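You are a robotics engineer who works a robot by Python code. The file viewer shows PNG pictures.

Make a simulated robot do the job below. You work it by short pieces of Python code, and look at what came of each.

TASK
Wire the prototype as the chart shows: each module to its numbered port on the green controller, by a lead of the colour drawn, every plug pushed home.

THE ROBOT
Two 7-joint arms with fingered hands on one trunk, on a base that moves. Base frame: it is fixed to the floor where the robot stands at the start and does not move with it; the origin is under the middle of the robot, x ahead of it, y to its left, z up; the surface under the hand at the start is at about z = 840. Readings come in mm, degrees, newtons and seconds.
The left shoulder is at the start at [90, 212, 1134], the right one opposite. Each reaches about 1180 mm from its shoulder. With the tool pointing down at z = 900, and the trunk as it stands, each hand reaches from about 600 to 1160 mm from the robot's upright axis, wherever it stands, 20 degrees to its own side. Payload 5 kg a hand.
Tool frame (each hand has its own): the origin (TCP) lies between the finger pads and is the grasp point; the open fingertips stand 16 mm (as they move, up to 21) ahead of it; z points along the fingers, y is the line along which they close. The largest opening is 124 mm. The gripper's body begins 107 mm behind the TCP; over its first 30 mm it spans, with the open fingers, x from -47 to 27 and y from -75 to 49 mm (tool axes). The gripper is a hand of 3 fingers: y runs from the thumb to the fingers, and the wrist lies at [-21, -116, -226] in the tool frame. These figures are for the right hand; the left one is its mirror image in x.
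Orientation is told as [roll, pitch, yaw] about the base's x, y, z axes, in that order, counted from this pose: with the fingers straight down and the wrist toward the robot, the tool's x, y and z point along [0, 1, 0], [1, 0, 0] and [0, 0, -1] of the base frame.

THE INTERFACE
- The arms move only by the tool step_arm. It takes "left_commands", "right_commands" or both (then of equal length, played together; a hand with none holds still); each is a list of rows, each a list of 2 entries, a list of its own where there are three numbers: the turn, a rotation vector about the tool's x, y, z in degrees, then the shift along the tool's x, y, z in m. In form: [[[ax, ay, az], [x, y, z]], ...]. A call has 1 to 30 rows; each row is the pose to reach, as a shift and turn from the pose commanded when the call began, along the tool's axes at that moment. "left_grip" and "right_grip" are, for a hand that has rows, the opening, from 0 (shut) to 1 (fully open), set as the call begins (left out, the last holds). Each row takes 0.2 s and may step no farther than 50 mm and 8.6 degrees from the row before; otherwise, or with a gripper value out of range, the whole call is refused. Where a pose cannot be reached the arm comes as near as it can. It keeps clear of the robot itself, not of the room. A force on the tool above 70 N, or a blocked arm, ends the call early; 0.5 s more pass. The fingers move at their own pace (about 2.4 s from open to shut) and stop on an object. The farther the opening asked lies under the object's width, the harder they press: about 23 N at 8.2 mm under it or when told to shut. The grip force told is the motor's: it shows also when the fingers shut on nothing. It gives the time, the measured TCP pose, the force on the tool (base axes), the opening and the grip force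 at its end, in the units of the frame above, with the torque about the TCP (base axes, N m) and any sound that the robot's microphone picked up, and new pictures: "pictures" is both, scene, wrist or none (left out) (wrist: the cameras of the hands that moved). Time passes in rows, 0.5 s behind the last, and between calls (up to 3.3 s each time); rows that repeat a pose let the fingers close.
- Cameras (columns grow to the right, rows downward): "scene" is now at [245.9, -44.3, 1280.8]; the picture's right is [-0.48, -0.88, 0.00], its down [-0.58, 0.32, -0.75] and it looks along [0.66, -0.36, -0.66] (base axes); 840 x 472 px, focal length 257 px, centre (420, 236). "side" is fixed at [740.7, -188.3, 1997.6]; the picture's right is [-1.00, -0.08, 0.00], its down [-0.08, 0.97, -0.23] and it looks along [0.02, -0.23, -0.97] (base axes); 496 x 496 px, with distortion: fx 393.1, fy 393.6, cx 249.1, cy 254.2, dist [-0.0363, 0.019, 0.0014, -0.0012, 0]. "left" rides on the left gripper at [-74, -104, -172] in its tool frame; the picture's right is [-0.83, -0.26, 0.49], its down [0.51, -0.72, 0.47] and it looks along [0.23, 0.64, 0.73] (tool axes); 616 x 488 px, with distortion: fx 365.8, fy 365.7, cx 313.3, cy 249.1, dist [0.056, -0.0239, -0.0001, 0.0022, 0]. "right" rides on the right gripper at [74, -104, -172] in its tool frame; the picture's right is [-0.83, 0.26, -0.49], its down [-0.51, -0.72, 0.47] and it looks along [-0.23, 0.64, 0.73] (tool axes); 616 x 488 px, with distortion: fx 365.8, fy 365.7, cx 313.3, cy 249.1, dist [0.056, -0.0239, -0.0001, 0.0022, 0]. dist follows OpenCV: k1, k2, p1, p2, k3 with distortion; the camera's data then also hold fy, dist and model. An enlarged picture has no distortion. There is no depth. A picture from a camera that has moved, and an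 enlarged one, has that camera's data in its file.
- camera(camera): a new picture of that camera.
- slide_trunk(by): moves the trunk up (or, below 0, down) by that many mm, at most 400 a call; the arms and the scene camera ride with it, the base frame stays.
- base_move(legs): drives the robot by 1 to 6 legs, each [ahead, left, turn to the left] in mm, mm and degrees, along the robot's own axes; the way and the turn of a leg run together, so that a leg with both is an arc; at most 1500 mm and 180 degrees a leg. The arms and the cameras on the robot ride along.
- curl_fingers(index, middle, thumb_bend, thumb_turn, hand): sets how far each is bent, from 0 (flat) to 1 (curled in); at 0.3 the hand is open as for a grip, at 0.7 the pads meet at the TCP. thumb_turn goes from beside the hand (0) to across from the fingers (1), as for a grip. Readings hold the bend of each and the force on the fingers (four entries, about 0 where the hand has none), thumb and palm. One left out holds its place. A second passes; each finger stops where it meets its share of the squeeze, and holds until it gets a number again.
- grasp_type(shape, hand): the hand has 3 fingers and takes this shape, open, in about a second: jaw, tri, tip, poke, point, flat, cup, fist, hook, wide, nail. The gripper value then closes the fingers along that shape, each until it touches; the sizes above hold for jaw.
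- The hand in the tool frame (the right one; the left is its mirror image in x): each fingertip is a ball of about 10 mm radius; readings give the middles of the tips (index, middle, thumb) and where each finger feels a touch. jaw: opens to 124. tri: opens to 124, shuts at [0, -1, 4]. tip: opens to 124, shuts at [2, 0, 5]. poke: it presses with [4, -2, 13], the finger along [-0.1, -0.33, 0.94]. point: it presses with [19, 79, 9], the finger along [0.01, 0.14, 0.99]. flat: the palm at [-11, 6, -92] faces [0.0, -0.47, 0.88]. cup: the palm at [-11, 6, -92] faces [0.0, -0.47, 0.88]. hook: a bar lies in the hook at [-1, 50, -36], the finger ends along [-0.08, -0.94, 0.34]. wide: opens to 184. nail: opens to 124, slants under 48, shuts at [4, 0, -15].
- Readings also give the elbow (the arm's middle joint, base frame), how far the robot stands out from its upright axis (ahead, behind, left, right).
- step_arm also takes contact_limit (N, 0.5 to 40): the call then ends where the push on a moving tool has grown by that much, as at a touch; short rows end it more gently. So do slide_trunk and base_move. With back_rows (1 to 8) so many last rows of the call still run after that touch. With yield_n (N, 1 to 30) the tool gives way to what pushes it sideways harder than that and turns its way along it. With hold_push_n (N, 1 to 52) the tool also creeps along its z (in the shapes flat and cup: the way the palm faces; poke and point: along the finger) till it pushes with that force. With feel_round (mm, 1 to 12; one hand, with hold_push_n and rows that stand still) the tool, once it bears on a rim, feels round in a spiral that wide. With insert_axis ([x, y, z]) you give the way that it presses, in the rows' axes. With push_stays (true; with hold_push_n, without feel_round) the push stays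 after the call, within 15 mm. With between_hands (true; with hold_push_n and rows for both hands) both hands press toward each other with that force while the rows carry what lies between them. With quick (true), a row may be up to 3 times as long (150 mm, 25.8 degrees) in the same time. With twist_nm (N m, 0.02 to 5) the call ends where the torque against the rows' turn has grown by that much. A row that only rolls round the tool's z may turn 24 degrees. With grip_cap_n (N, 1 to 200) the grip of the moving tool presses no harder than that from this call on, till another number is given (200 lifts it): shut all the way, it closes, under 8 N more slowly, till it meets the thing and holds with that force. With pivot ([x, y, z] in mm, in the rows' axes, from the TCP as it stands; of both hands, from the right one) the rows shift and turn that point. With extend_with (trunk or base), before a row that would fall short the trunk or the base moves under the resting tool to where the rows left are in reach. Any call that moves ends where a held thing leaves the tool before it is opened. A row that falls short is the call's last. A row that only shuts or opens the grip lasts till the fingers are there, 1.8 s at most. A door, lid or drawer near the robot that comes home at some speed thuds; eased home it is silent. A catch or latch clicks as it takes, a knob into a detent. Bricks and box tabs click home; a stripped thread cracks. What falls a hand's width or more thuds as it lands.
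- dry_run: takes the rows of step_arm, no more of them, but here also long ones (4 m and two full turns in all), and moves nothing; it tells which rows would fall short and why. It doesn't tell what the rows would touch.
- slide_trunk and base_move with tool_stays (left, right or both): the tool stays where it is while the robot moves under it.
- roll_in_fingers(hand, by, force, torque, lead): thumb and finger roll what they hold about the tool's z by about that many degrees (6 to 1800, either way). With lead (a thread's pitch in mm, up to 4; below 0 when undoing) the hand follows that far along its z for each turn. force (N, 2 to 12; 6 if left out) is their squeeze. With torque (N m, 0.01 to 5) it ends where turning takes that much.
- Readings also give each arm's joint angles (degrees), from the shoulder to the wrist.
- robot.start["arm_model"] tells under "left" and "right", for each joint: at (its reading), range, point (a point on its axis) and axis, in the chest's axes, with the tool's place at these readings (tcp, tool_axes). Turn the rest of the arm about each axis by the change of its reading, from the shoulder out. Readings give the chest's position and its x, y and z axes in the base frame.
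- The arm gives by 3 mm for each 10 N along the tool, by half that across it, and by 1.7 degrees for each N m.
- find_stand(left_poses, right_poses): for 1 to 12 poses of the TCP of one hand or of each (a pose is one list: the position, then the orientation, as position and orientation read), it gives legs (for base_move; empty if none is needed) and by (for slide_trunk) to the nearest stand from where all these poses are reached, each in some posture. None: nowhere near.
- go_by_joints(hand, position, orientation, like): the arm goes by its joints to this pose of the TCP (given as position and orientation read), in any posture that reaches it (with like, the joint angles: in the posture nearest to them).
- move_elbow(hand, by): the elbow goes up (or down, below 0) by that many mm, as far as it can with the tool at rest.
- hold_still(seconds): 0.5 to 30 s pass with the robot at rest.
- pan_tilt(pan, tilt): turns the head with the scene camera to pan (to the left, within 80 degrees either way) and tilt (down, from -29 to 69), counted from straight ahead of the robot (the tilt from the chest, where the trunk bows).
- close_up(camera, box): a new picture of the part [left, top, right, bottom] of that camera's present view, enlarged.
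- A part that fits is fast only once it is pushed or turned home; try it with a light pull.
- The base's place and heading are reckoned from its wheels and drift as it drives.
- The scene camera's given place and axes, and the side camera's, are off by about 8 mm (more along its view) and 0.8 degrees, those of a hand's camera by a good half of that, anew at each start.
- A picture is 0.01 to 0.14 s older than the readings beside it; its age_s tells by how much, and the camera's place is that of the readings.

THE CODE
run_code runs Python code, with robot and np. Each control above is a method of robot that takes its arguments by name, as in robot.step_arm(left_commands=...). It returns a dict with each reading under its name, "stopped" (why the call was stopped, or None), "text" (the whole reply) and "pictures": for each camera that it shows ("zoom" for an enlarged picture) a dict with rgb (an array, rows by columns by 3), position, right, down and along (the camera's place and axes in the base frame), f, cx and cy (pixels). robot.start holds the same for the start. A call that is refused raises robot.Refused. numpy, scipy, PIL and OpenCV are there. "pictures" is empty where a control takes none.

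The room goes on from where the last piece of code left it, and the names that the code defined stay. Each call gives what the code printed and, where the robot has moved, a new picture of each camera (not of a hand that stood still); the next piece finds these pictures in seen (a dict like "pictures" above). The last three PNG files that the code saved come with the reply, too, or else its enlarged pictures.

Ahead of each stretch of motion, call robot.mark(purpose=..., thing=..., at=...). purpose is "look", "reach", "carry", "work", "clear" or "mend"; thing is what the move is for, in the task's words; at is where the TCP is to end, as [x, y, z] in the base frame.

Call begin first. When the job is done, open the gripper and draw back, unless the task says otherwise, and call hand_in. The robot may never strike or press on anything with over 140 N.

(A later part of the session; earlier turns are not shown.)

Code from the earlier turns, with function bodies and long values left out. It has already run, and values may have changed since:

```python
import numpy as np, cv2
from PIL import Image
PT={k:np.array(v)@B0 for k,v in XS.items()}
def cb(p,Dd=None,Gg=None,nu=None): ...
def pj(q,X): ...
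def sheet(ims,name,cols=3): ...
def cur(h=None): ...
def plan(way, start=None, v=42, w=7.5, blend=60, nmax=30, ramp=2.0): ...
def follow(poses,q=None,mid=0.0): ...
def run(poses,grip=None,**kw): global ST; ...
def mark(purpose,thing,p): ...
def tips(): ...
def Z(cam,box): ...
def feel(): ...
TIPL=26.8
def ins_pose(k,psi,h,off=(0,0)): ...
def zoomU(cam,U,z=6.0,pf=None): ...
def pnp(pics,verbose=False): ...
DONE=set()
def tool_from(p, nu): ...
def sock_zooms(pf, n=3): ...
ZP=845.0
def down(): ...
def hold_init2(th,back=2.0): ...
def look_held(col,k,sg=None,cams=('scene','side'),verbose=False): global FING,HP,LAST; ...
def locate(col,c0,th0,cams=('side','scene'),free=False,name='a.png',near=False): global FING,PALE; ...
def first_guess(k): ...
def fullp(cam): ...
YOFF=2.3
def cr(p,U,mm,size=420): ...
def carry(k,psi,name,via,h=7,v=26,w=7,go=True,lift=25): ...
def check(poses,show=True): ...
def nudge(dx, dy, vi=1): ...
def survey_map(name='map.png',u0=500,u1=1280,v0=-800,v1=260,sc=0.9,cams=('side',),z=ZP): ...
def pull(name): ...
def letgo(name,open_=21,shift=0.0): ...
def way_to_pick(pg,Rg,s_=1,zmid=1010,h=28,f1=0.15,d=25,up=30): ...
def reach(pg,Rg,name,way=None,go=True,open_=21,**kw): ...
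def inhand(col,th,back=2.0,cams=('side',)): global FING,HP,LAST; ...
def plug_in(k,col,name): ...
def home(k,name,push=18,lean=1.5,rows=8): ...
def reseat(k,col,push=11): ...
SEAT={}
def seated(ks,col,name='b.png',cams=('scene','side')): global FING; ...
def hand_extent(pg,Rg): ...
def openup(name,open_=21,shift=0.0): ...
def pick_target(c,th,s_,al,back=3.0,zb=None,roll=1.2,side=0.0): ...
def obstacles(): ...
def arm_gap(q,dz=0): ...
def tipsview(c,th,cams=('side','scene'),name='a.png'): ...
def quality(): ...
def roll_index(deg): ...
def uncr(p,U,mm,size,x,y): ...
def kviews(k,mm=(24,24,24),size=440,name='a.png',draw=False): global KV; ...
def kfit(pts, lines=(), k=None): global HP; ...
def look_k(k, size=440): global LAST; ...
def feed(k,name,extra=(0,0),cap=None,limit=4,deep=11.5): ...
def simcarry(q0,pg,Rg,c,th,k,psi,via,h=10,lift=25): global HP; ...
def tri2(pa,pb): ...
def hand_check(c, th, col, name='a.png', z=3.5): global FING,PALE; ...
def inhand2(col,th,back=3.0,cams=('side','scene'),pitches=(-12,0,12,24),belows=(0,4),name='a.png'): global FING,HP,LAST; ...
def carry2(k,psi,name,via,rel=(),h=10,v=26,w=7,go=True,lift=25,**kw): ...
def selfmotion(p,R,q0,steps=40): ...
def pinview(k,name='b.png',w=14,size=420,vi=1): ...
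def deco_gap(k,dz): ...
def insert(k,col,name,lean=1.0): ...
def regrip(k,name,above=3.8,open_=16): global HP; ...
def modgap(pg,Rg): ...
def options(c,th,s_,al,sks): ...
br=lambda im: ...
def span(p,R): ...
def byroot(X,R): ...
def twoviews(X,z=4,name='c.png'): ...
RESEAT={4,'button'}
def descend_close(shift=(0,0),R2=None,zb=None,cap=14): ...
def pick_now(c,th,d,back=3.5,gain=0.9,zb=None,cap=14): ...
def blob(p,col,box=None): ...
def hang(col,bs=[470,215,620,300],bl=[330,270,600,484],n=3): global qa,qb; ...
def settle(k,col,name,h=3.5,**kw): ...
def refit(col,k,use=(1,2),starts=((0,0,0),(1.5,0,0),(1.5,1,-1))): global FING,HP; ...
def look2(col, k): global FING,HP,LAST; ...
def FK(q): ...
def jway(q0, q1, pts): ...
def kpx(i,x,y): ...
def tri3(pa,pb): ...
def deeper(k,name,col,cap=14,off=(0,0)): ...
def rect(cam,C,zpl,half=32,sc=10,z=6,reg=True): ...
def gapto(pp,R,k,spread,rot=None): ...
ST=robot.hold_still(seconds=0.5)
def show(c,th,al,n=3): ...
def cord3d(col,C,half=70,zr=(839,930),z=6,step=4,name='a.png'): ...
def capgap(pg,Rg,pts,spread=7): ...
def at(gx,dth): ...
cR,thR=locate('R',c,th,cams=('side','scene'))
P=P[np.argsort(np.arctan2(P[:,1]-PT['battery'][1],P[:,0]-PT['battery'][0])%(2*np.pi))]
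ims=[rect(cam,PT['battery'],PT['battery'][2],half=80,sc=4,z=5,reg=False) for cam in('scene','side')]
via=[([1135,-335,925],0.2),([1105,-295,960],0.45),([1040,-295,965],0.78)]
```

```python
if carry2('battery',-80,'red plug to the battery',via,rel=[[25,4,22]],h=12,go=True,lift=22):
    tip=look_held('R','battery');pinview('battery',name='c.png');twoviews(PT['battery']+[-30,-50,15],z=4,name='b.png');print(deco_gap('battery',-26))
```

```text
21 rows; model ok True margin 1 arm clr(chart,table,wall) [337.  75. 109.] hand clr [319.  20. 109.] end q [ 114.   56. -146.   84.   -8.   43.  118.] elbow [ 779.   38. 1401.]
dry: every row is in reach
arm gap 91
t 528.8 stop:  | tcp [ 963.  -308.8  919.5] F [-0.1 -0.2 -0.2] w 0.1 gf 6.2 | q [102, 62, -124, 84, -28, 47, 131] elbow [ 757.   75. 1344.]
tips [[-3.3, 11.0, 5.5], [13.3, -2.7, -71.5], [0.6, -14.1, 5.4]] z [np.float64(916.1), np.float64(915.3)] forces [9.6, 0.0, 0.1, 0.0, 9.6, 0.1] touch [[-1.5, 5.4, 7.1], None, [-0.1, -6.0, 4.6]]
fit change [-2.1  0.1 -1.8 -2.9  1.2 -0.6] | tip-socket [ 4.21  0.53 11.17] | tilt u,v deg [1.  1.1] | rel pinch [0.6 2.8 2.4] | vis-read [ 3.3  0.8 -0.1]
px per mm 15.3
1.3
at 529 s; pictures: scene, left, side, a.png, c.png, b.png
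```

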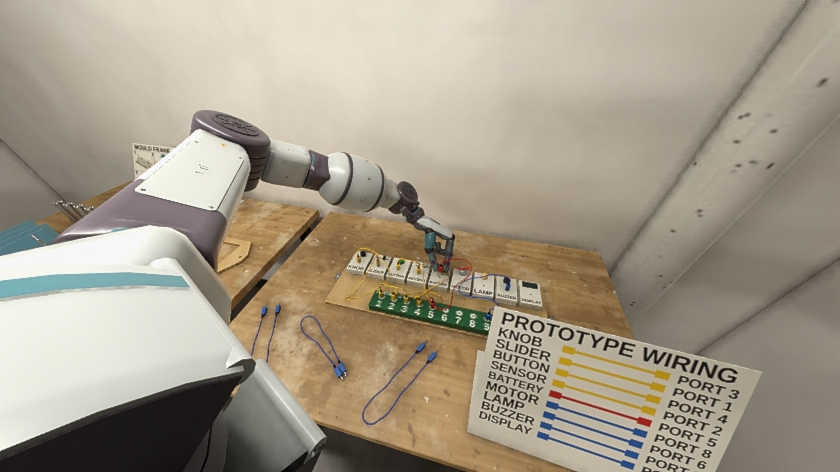

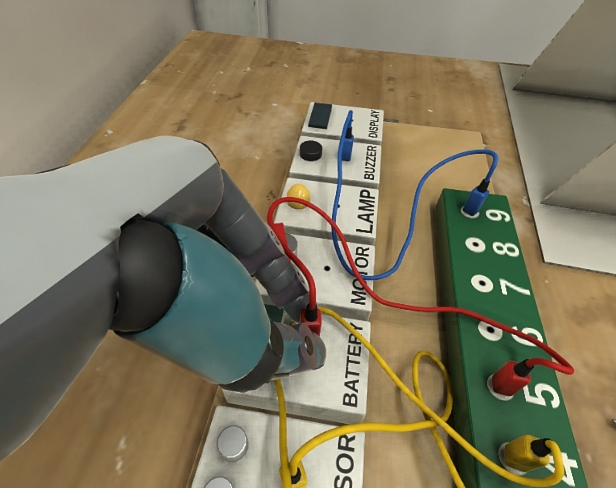

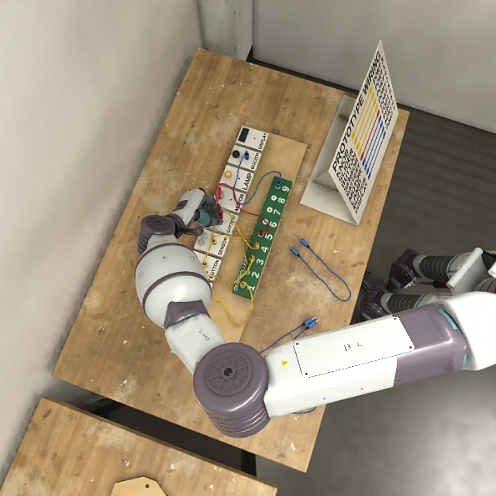

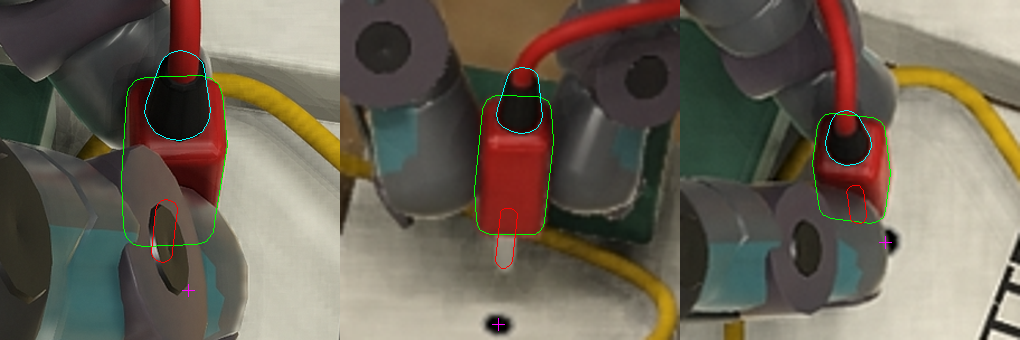

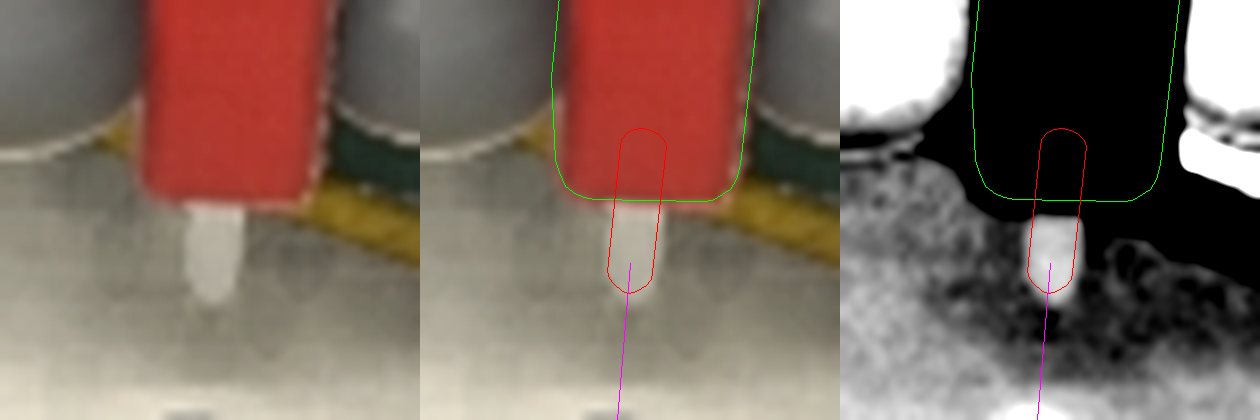

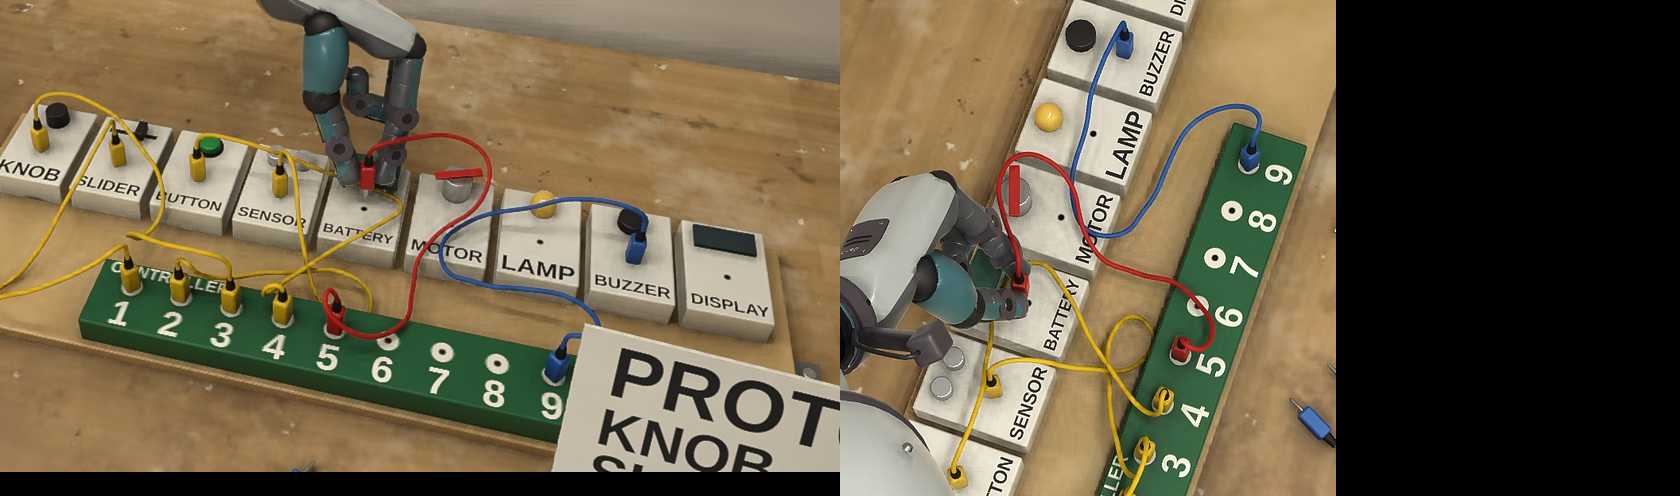

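```python
nudge(0.1,0.6);settle('battery','R','red plug to the battery')
```

```text
tip moved by [-0.46 -0.21  0.  ] tilt [0.5 0.8]
t 530.2 stop:  | tcp [ 959.4 -309.   911.8] F [ 0.1  0.8 -0.2] w 0.1 gf 5.9 | q [100, 62, -123, 83, -27, 47, 130] elbow [ 755.   75. 1338.]
fit change [-0.2 -0.2 -0.1 -0.6  0.3 -0.6] | tip-socket [-0.59  1.71  3.76] | tilt u,v deg [0.8 1.1] | rel pinch [0.4 2.6 2.3] | vis-read [ 2.2  2.  -0.1]
px per mm 15.2
at 530 s; pictures: scene, left, side, a.png, b.png
```

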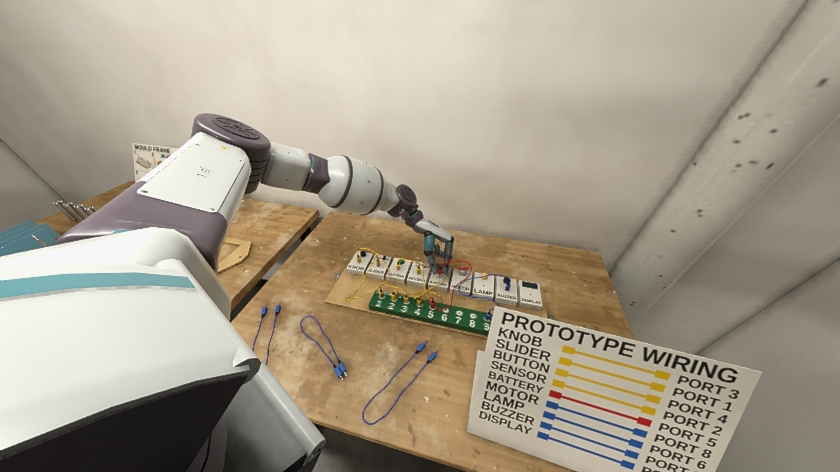

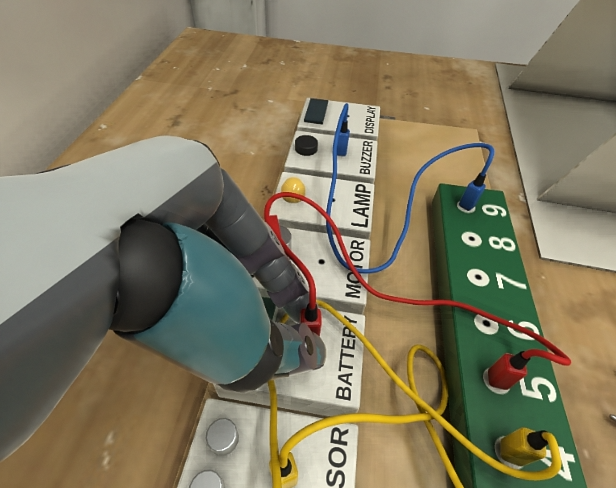

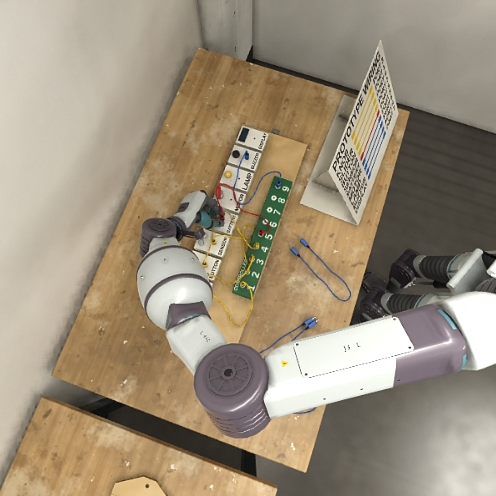

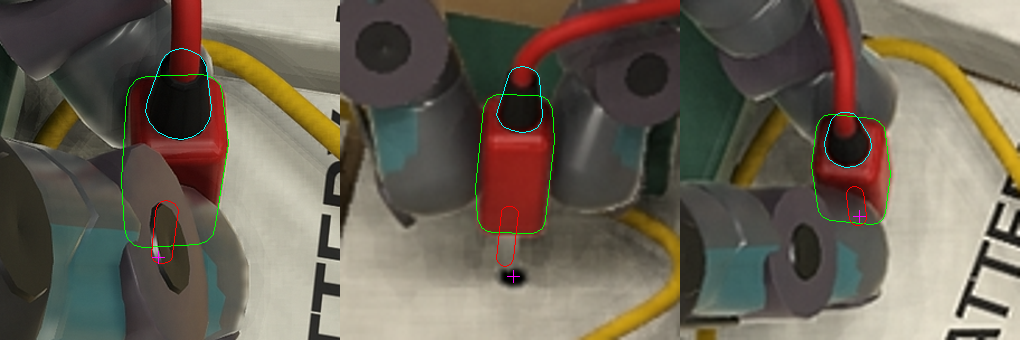

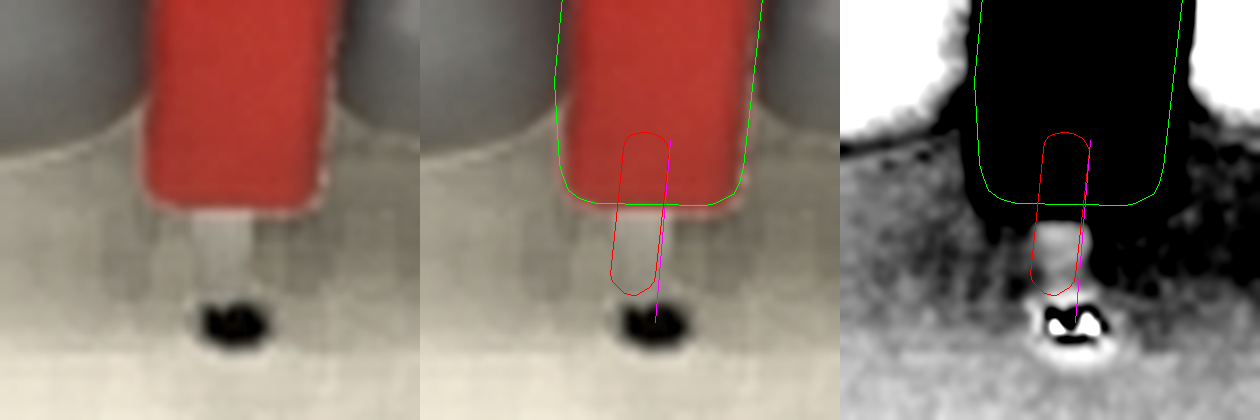

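```python
nudge(0.3,0.5);feed('battery','push the red plug into the battery',limit=3,deep=8.2);tip=look_held('R','battery');pinview('battery')
```

```text
tip moved by [-0.28 -0.32  0.  ] tilt [0.5 0.7]
t 532.9 stop: stopped in row 11 (left hand): the force on the tool changed by as much as  | tcp [ 960.9 -309.4  904.1] F [ 0.4  0.3 -2. ] w 0.1 gf 4.3 | q [99, 62, -122, 82, -26, 47, 129] elbow [ 759.   71. 1329.]
depth about 3.8
fit change [ 0.3  0.   0.6  0.6 -0.6 -1.7] | tip-socket [ 0.14  0.55 -4.72] | tilt u,v deg [-0.6  2.2] | rel pinch [0.3 2.3 2.7] | vis-read [ 2.6  1.  -0.6]
px per mm 15.1
at 533 s; pictures: scene, left, side, a.png, b.png
```

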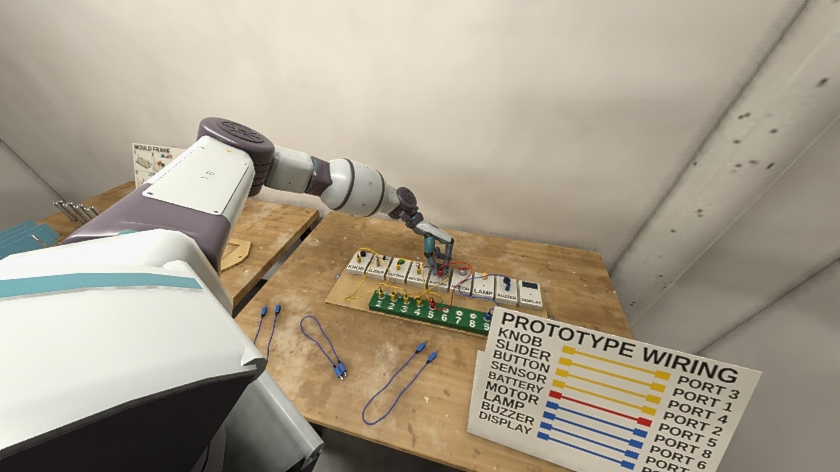

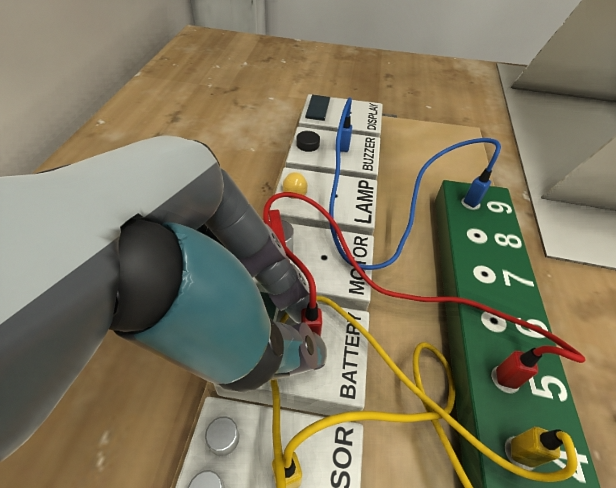

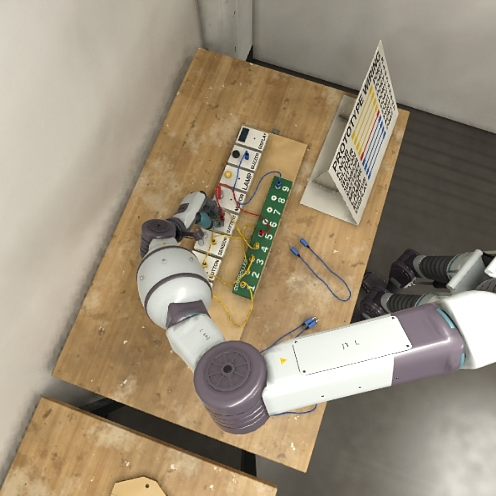

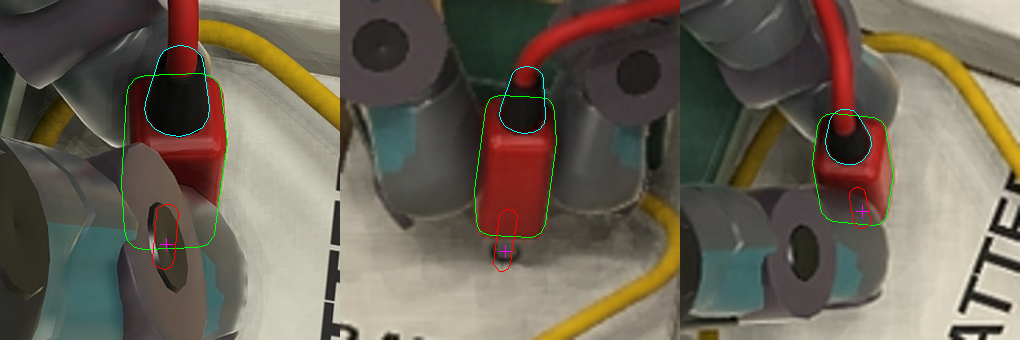

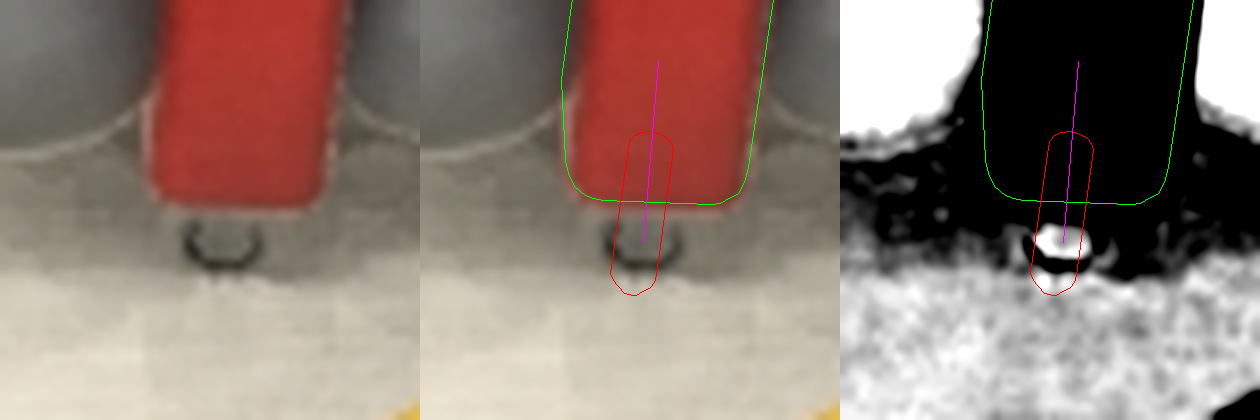

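```python
tip=deeper('battery','push the red plug into the battery','R',off=(-0.3,0.6))
```

```text
t 534.5 stop:  | tcp [ 960.9 -308.6  900.6] F [0.5 0.2 2.7] w 0.1 gf 14.4 | q [98, 62, -122, 82, -26, 47, 129] elbow [ 758.   71. 1329.]
fit change [-0.2 -0.1 -0.3 -0.6 -0.7 -0.3] | tip-socket [ 0.12  0.88 -7.01] | tilt u,v deg [-1.3  2.2] | rel pinch [0.  1.7 2.4] | vis-read [2.7 0.2 0.4]
at 534 s; pictures: scene, side, a.png
```

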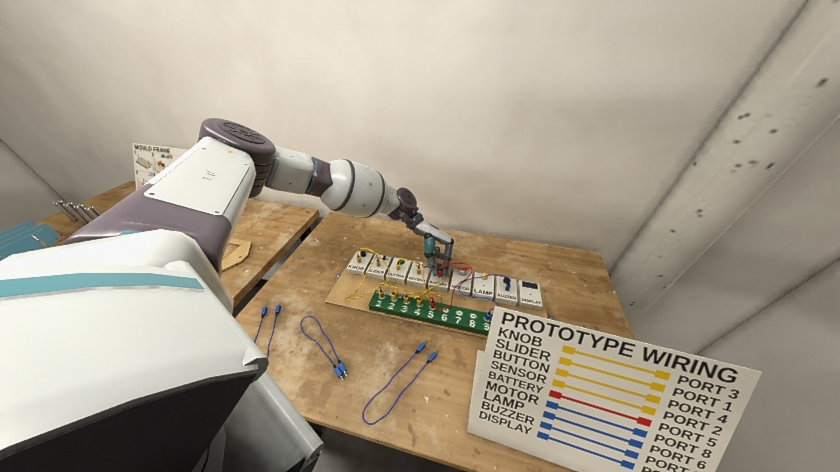

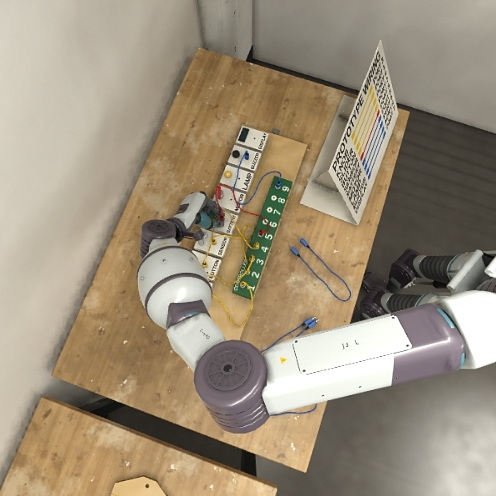

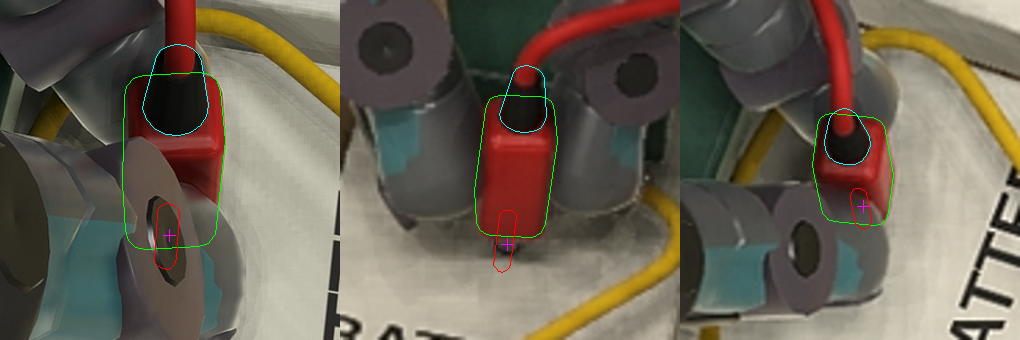

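```python
regrip('battery','push the red plug home in the battery',above=5.0);tip=look_held('R','battery')
if tip[2]<-4.5 and np.hypot(*tip[:2])<2:
    snap=home('battery','push the red plug home in the battery',lean=0.5);tip=look_held('R','battery')
    if snap and tip[2]<-12.4: DONE.add('battery');print('DONE')
```

```text
shift [-3.4 -0.8  5. ]
t 536.5 stop:  | tcp [ 957.3 -308.   903.3] F [ 0.6  0.3 -0.2] w 18.2 gf 0.1 | q [99, 62, -122, 83, -26, 47, 129] elbow [ 758.   76. 1335.]
t 538.3 stop:  | tcp [ 957.  -308.   903.7] F [ 0.1 -0.8 -0.2] w 7.4 gf 22.8 | q [99, 62, -122, 83, -26, 47, 129] elbow [ 757.   74. 1333.]
tips [[-2.8, 13.2, 5.1], [13.7, -3.7, -69.2], [1.1, -13.2, 2.9]] z [np.float64(900.5), np.float64(901.2)] forces [20.9, 0.0, 0.0, 0.0, 20.3, 0.0] touch [[-1.9, 5.8, 4.2], None, [-1.6, -6.6, 3.7]]
fit change [-1.7  1.2 -0.6  2.7  0.9  3. ] | tip-socket [ 0.09  0.34 -6.96] | tilt u,v deg [ 0.3 -0.7] | rel pinch [4.8 2.1 0.5] | vis-read [2.2 0.7 0.7]
t 540.2 stop:  | tcp [ 958.1 -308.2  896.5] F [ 0.7  0.5 16.6] w 7.8 gf 23.1 | q [97, 62, -122, 82, -25, 47, 128] elbow [ 759.   72. 1325.]
    heard: snap
pressed 7.2 snap True
tips [[-2.8, 11.8, 4.5], [12.8, -3.0, -71.4], [-1.1, -12.7, 3.2]] z [np.float64(893.9), np.float64(894.9)] forces [24.3, 0.0, 0.0, 0.0, 24.4, 0.0] touch [[-2.1, 6.2, 4.4], None, [-2.5, -6.2, 3.5]]
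fit change [-1.5 -0.   0.6 -2.1  0.6 -1.8] | tip-socket [  0.4    0.49 -13.84] | tilt u,v deg [0.4 1. ] | rel pinch [3.9 2.4 0.3] | vis-read [ 1.9  0.4 -0.6]
DONE
at 540 s; pictures: scene, left, side, a.png
```

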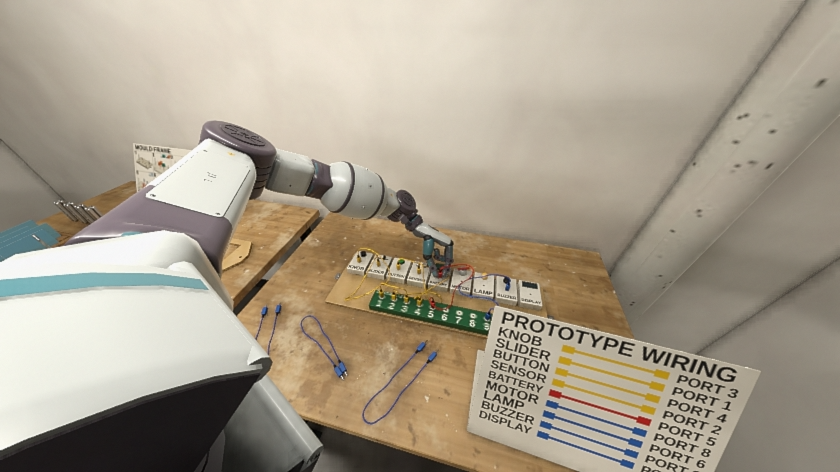

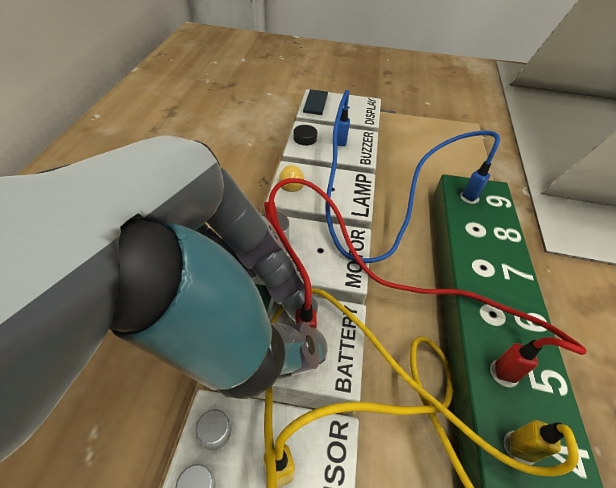

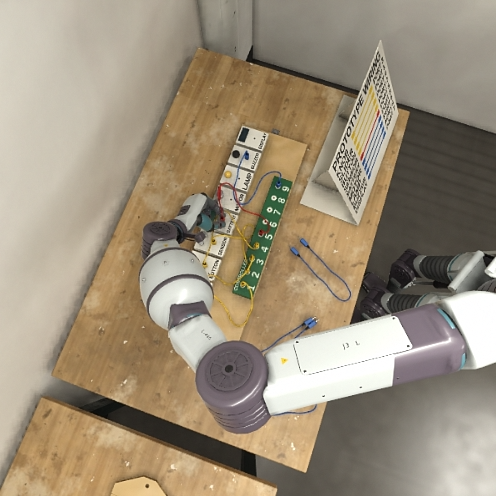

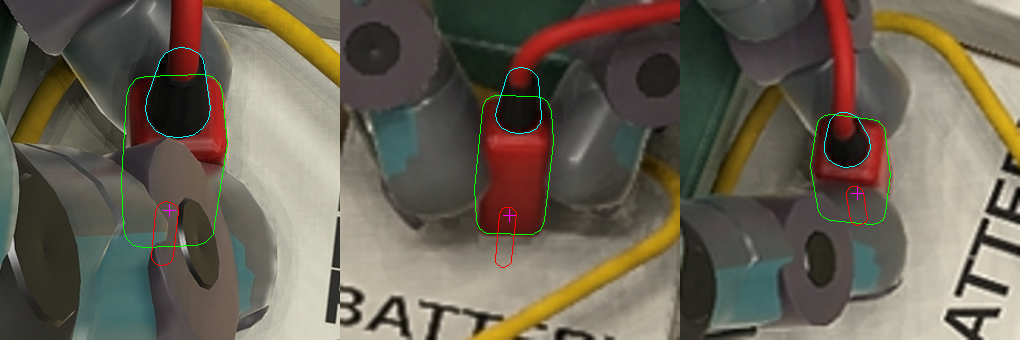

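```python
seated(['knob','slider','button','sensor','buzzer'],{'knob':'Y','slider':'Y','button':'Y','sensor':'Y','buzzer':'B'})
ims=[]
for k in('knob','slider','button','sensor'):
    a=zoomU('scene',PT[k]+[0,0,10]);q=cb(a,nu=pnp([a]));u_,v_=pj(q,PT[k]+[0,0,8])[0][0];w=36;sc=5
    im=Image.fromarray(a['rgb']).crop((int(u_)-w,int(v_)-w,int(u_)+w,int(v_)+w)).resize((2*w*sc,2*w*sc),Image.LANCZOS);ims.append(im)
sheet(ims,'a.png',4);twoviews(PT['button']+[0,0,15],z=6)
```

```text
knob gap under the body 0.47 tilt [1.7 0.5] yaw 74 score 97
slider gap under the body 0.23 tilt [ 1.2 -0.7] yaw 31 score 55
button gap under the body 1.55 tilt [0.4 0.3] yaw 33 score 296
sensor gap under the body 0.28 tilt [-0.1 -0.7] yaw 25 score 317
buzzer gap under the body 0.58 tilt [-1.2 -0.3] yaw 89 score 464
at 540 s; pictures: b.png, a.png, c.png
```

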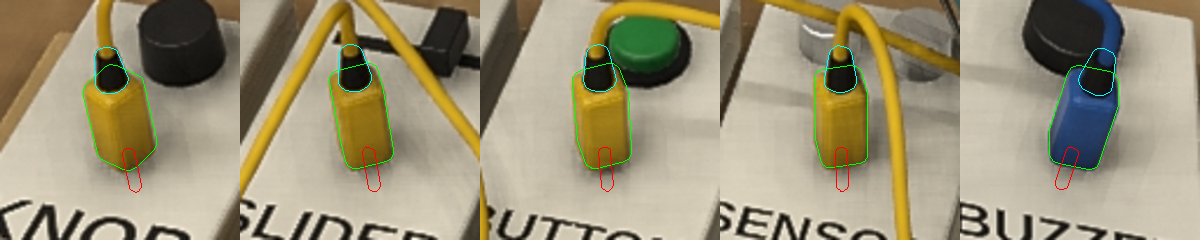

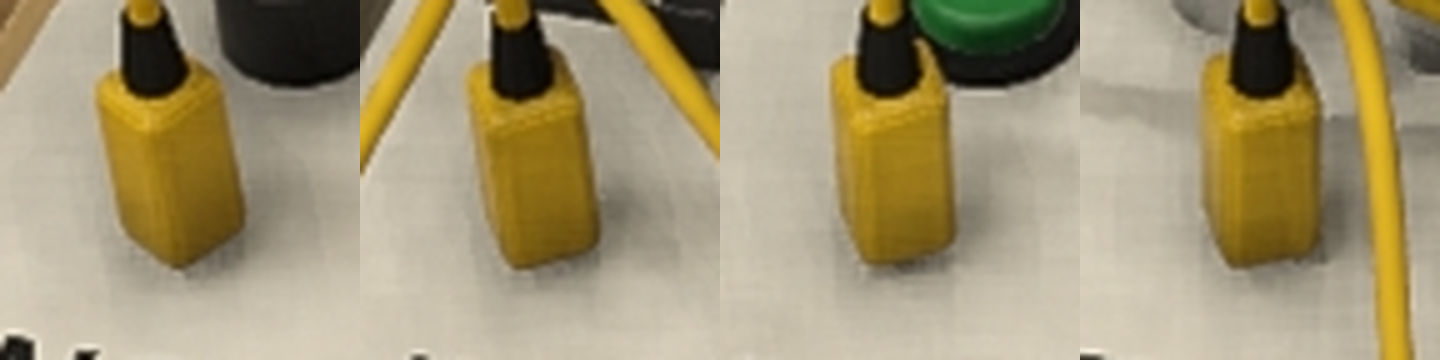

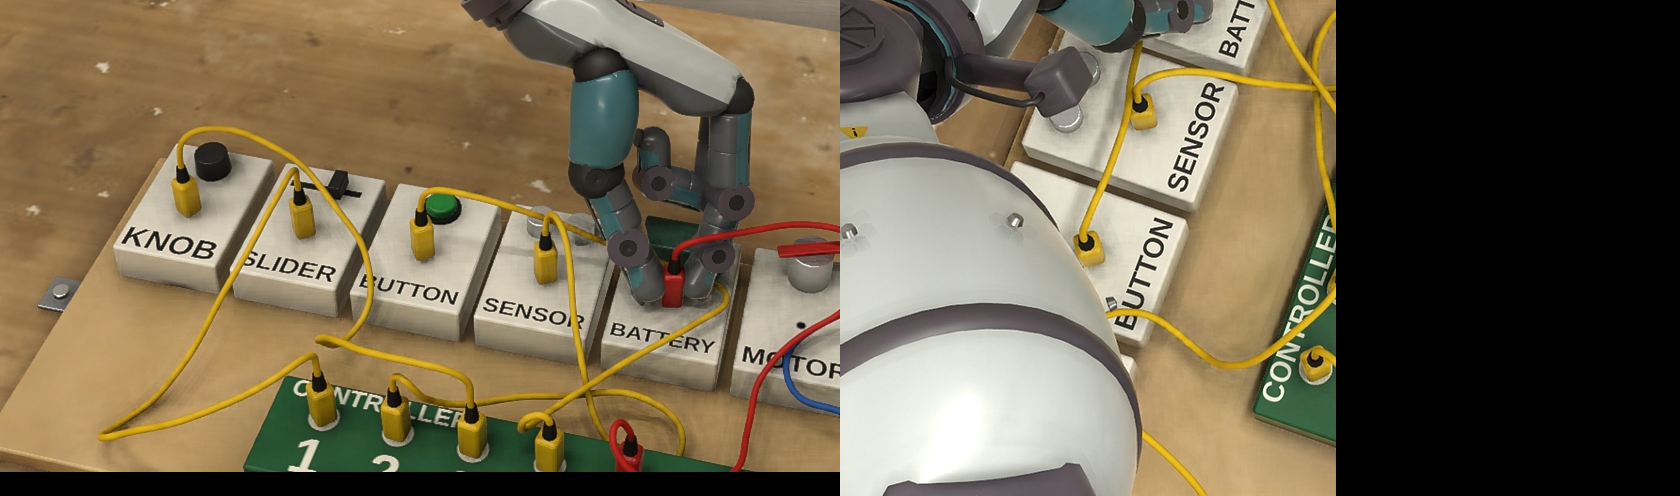

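```python
cB=SEAT['button'][0];pb,Rb=ins_pose('button',-58,(cB-PT['button'])[2]-TIPL+2.6);pb=pb-np.array([2.2,0.6,0]);zt=Rb[:,2]
p,R=cur();p=p+[0,0,0]
way=[(p-22*R[:,2]+[0,0,6],R),(p+[30,5,68],R),(pb-35*zt+[8,0,38],Rb),(pb-28*zt+[0,0,3],Rb),(pb-13*zt,Rb)]
ps=plan(way,v=26,w=7,blend=24,ramp=2.5);r=check(ps);print(min(arm_gap(a[4])[0] for a in follow(ps)),[modgap(*a) for a in ps],modgap(pb,Rb))
if 'every row is in reach' in r['text']:
    openup('let go of the battery plug',17)
    p,R=cur();way[0]=(p-22*R[:,2]+[0,0,4],R);ps=plan(way,v=26,w=7,blend=24,ramp=2.5)
    mark('reach','yellow plug in the button module',pb);run(ps)
    pf=fullp('left');hz=Z('left',[245,265,395,384]);nl=pnp(sock_zooms(pf)+[hz]);pt,Rt=tool_from(hz,nl);print('vis-read',(pt-cur()[0]).round(1))
    T=tips();g=pt+Rt@((T[0]+T[2])/2);print('pinch after the last 13 mm, from the plug centre',(g+13*zt-cB).round(1));twoviews(PT['button']+[0,0,25],z=6)
```

```text
14 rows; model ok True margin 22 arm clr(chart,table,wall) [371. 127. 160.] hand clr [314.  15. 159.] end q [ 100.   78. -125.   86.  -23.   42.  130.] elbow [ 664.  175. 1341.]
dry: every row is in reach
121 [16, 25, 46, 68, 71, 73, 73, 69, 70, 72, 53, 30, 20, 17] 14
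t 541.5 stop:  | tcp [ 956.8 -309.1  895.8] F [ 0.7 -0.1 -0.5] w 17.2 gf 0.0 | q [98, 62, -122, 82, -26, 46, 128] elbow [ 757.   73. 1327.]
t 544.6 stop:  | tcp [ 962.8 -155.9  910. ] F [-0.2 -0.2  0.4] w 17.6 gf 0.1 | q [100, 78, -124, 85, -23, 43, 130] elbow [ 665.  175. 1339.]
vis-read [ 1.7  0.4 -0.8]
pinch after the last 13 mm, from the plug centre [-0.2  4.8  3.8]
at 545 s; pictures: scene, left, side, c.png
```

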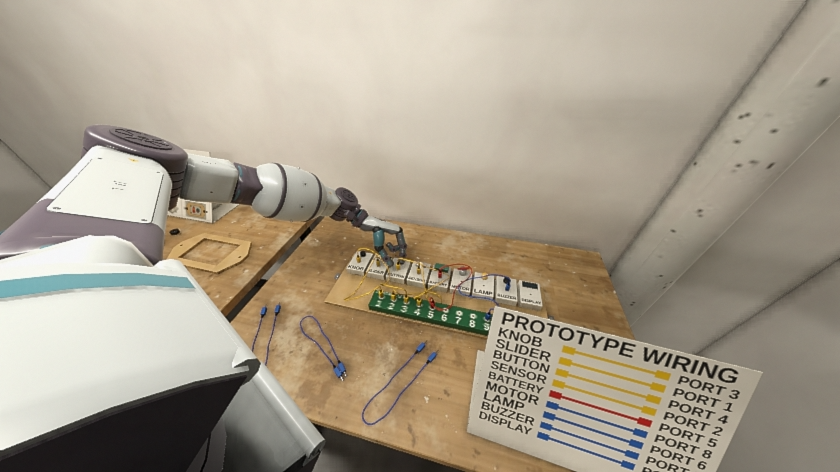

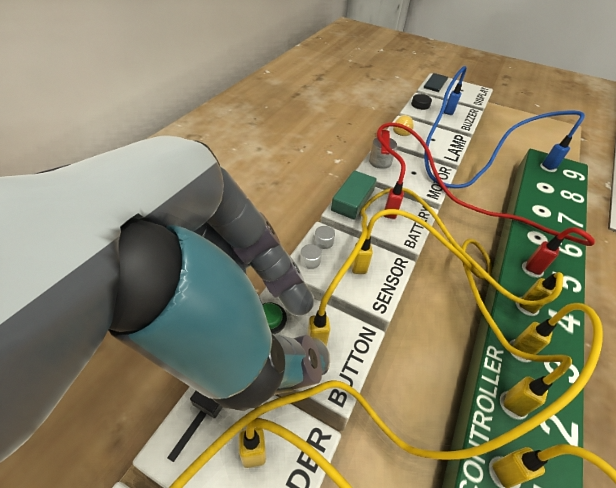

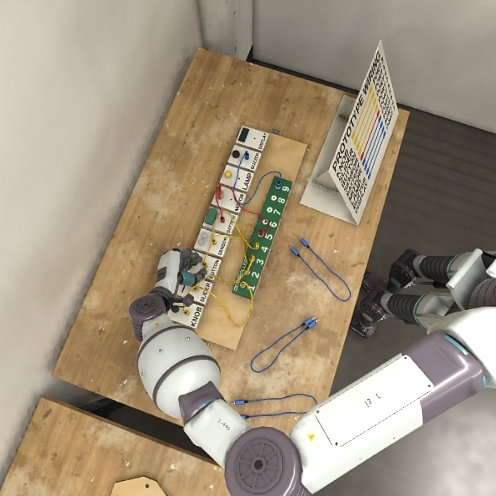

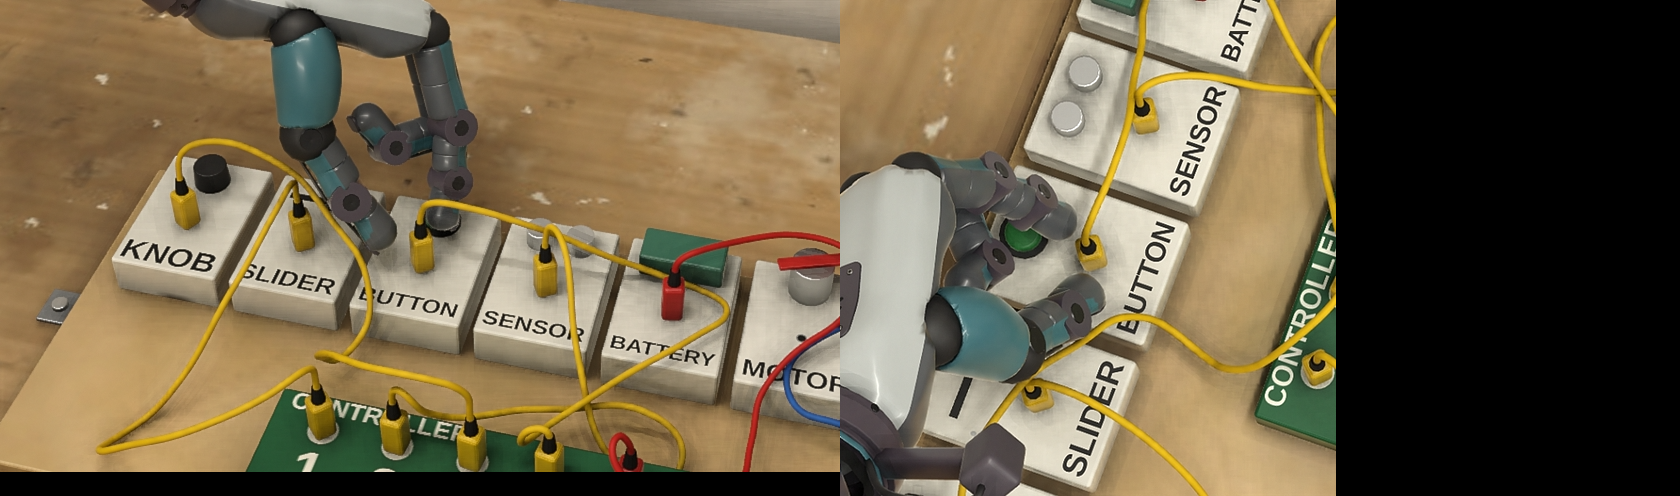

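```python
p,R=cur();dp=13*zt+[-0.7,-2.4,1.8];print(YOFF)
run([(p+dp*f,R) for f in(0.2,0.55,0.9,1)],contact_limit=5)
if not ST['stopped']:
    p,R=cur();run([(p,R)]*3,grip=0.0,grip_cap_n=200);feel()
    if ST['left_finger_force']>15 and ST['left_touch'][0] and ST['left_touch'][2]:
        p,R=cur();mark('work','press the yellow plug home in the button module',p-[0,0,2])
        run([(p,R)]*6,hold_push_n=17,insert_axis=down(),grip_cap_n=200);print((p-cur()[0]).round(1));feel()
seated(['button'],'Y');twoviews(PT['button']+[0,0,25],z=6)
```

```text
2.3
t 545.8 stop:  | tcp [ 956.2 -165.1  900.8] F [ 0.6 -0.7  0.5] w 17.6 gf 0.0 | q [99, 78, -124, 86, -23, 41, 129] elbow [ 669.  172. 1337.]
t 547.4 stop:  | tcp [ 956.1 -164.3  900.1] F [-1.1  1.2 -0.4] w 3.2 gf 23.0 | q [99, 78, -124, 86, -23, 41, 129] elbow [ 669.  172. 1337.]
tips [[-5.0, 12.4, 5.8], [12.6, -4.2, -68.0], [0.6, -13.8, 2.3]] z [np.float64(897.9), np.float64(898.1)] forces [20.5, 0.1, 0.0, 0.0, 22.0, 0.0] touch [[-3.9, 6.7, 4.8], None, [-0.6, -5.9, 4.0]]
t 549.0 stop:  | tcp [ 955.5 -165.1  896.6] F [-0.7  4.3 17.2] w 3.5 gf 23.2 | q [98, 78, -124, 86, -22, 41, 128] elbow [ 670.  173. 1337.]
[0.6 0.8 3.5]
tips [[-5.2, 11.4, 5.8], [13.5, -3.1, -71.4], [-1.5, -13.9, 4.8]] z [np.float64(894.6), np.float64(893.7)] forces [23.8, 0.1, 0.0, 0.1, 28.0, 0.0] touch [[-4.4, 5.3, 5.0], None, [-3.0, -7.3, 3.7]]
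button gap under the body 0.4 tilt [ 1.5 -0.6] yaw 22 score 181
at 549 s; pictures: scene, left, side, b.png, c.png
```

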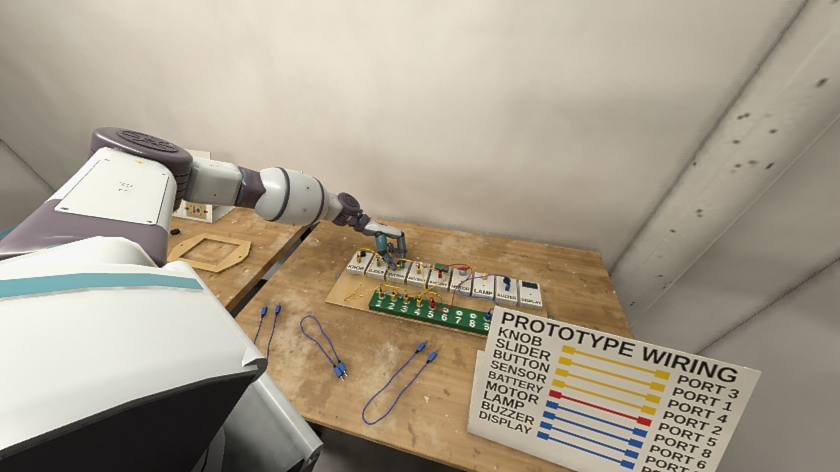

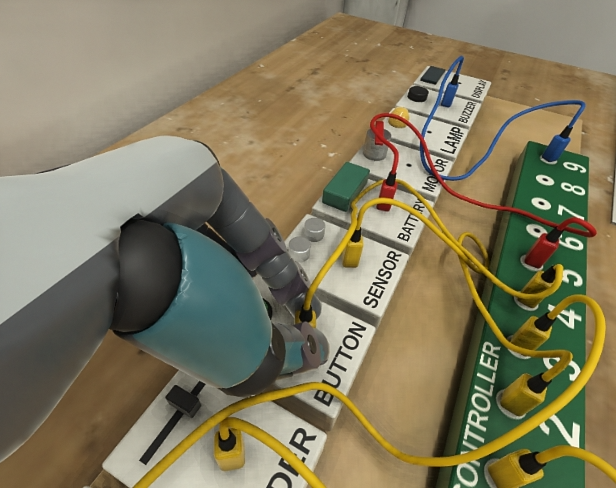

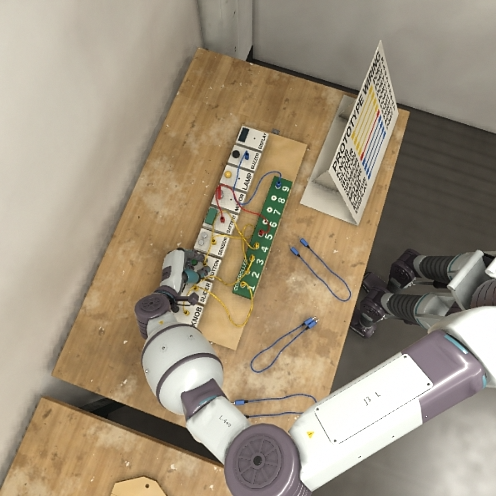

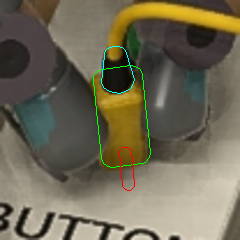

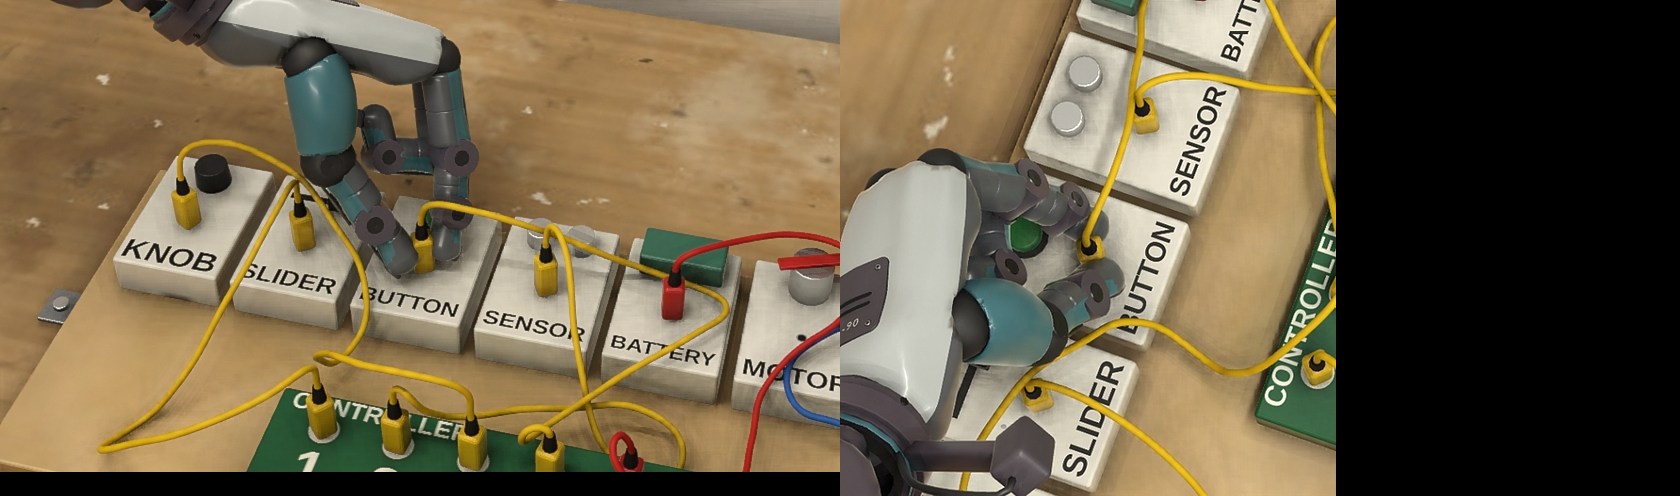

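```python
RESEAT.discard('button')
survey_map('map.png',u0=490,u1=1060,v0=-680,v1=240,sc=1.4)
cD2,thD2=locate('B',np.array([706,-338,ZP]),-28.5,name='a.png');cD1,thD1=locate('B',np.array([725,-303,ZP]),-28.5,name='b.png')
P=cord3d('R',PT[6]+[30,0,15],half=90,zr=(870,950),step=4);print((P[np.argsort(P[:,0])]-PT[6]).round().astype(int).tolist())
```

```text
plug at [ 705.7 -337.9  845.2] th -28.2 change [-0.3  0.1  0.2  0.3 -0.6 -1.3]
plug at [ 724.6 -302.6  845.2] th -28.2 change [-0.4  0.4  0.2  0.3  0.3 -1.6]
[[-21, 45, 72], [-21, 38, 65], [-20, 33, 51], [-19, 36, 43], [-19, 27, 29], [-19, 46, 63], [-19, 33, 32], [-18, 43, 50], [-18, 20, 25], [-18, 42, 46], [-18, 38, 35], [-15, 15, 20], [-15, 47, 54], [-14, 43, 41], [-14, 39, 27], [-12, 10, 16], [-9, 48, 52], [-8, 5, 14], [-8, 44, 37], [-7, 42, 31], [-7, 39, 21], [-6, 37, 14], [-4, 1, 10], [0, -2, 9], [3, 46, 41], [4, 42, 29], [4, -6, 7], [5, 38, 13], [9, -9, 5], [13, -11, 5], [18, -13, 4], [23, -14, 3], [29, -14, 1], [34, -14, 0], [39, -14, -1], [44, -14, -2], [49, -14, -1], [55, -14, -2], [60, -14, -1], [65, -14, -1], [70, -14, -1], [75, -15, 1], [80, -16, 2], [84, -18, 3], [89, -21, 5], [93, -23, 7], [97, -26, 8], [100, -29, 11], [103, -32, 12], [106, -35, 14], [110, -39, 15], [110, -30, 72], [112, -43, 17], [115, -35, 69], [115, -46, 19], [116, 40, 41], [116, 39, 21], [118, 36, 26], [119, -49, 21], [119, -39, 65]]
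at 549 s; pictures: map.png, a.png, b.png
```

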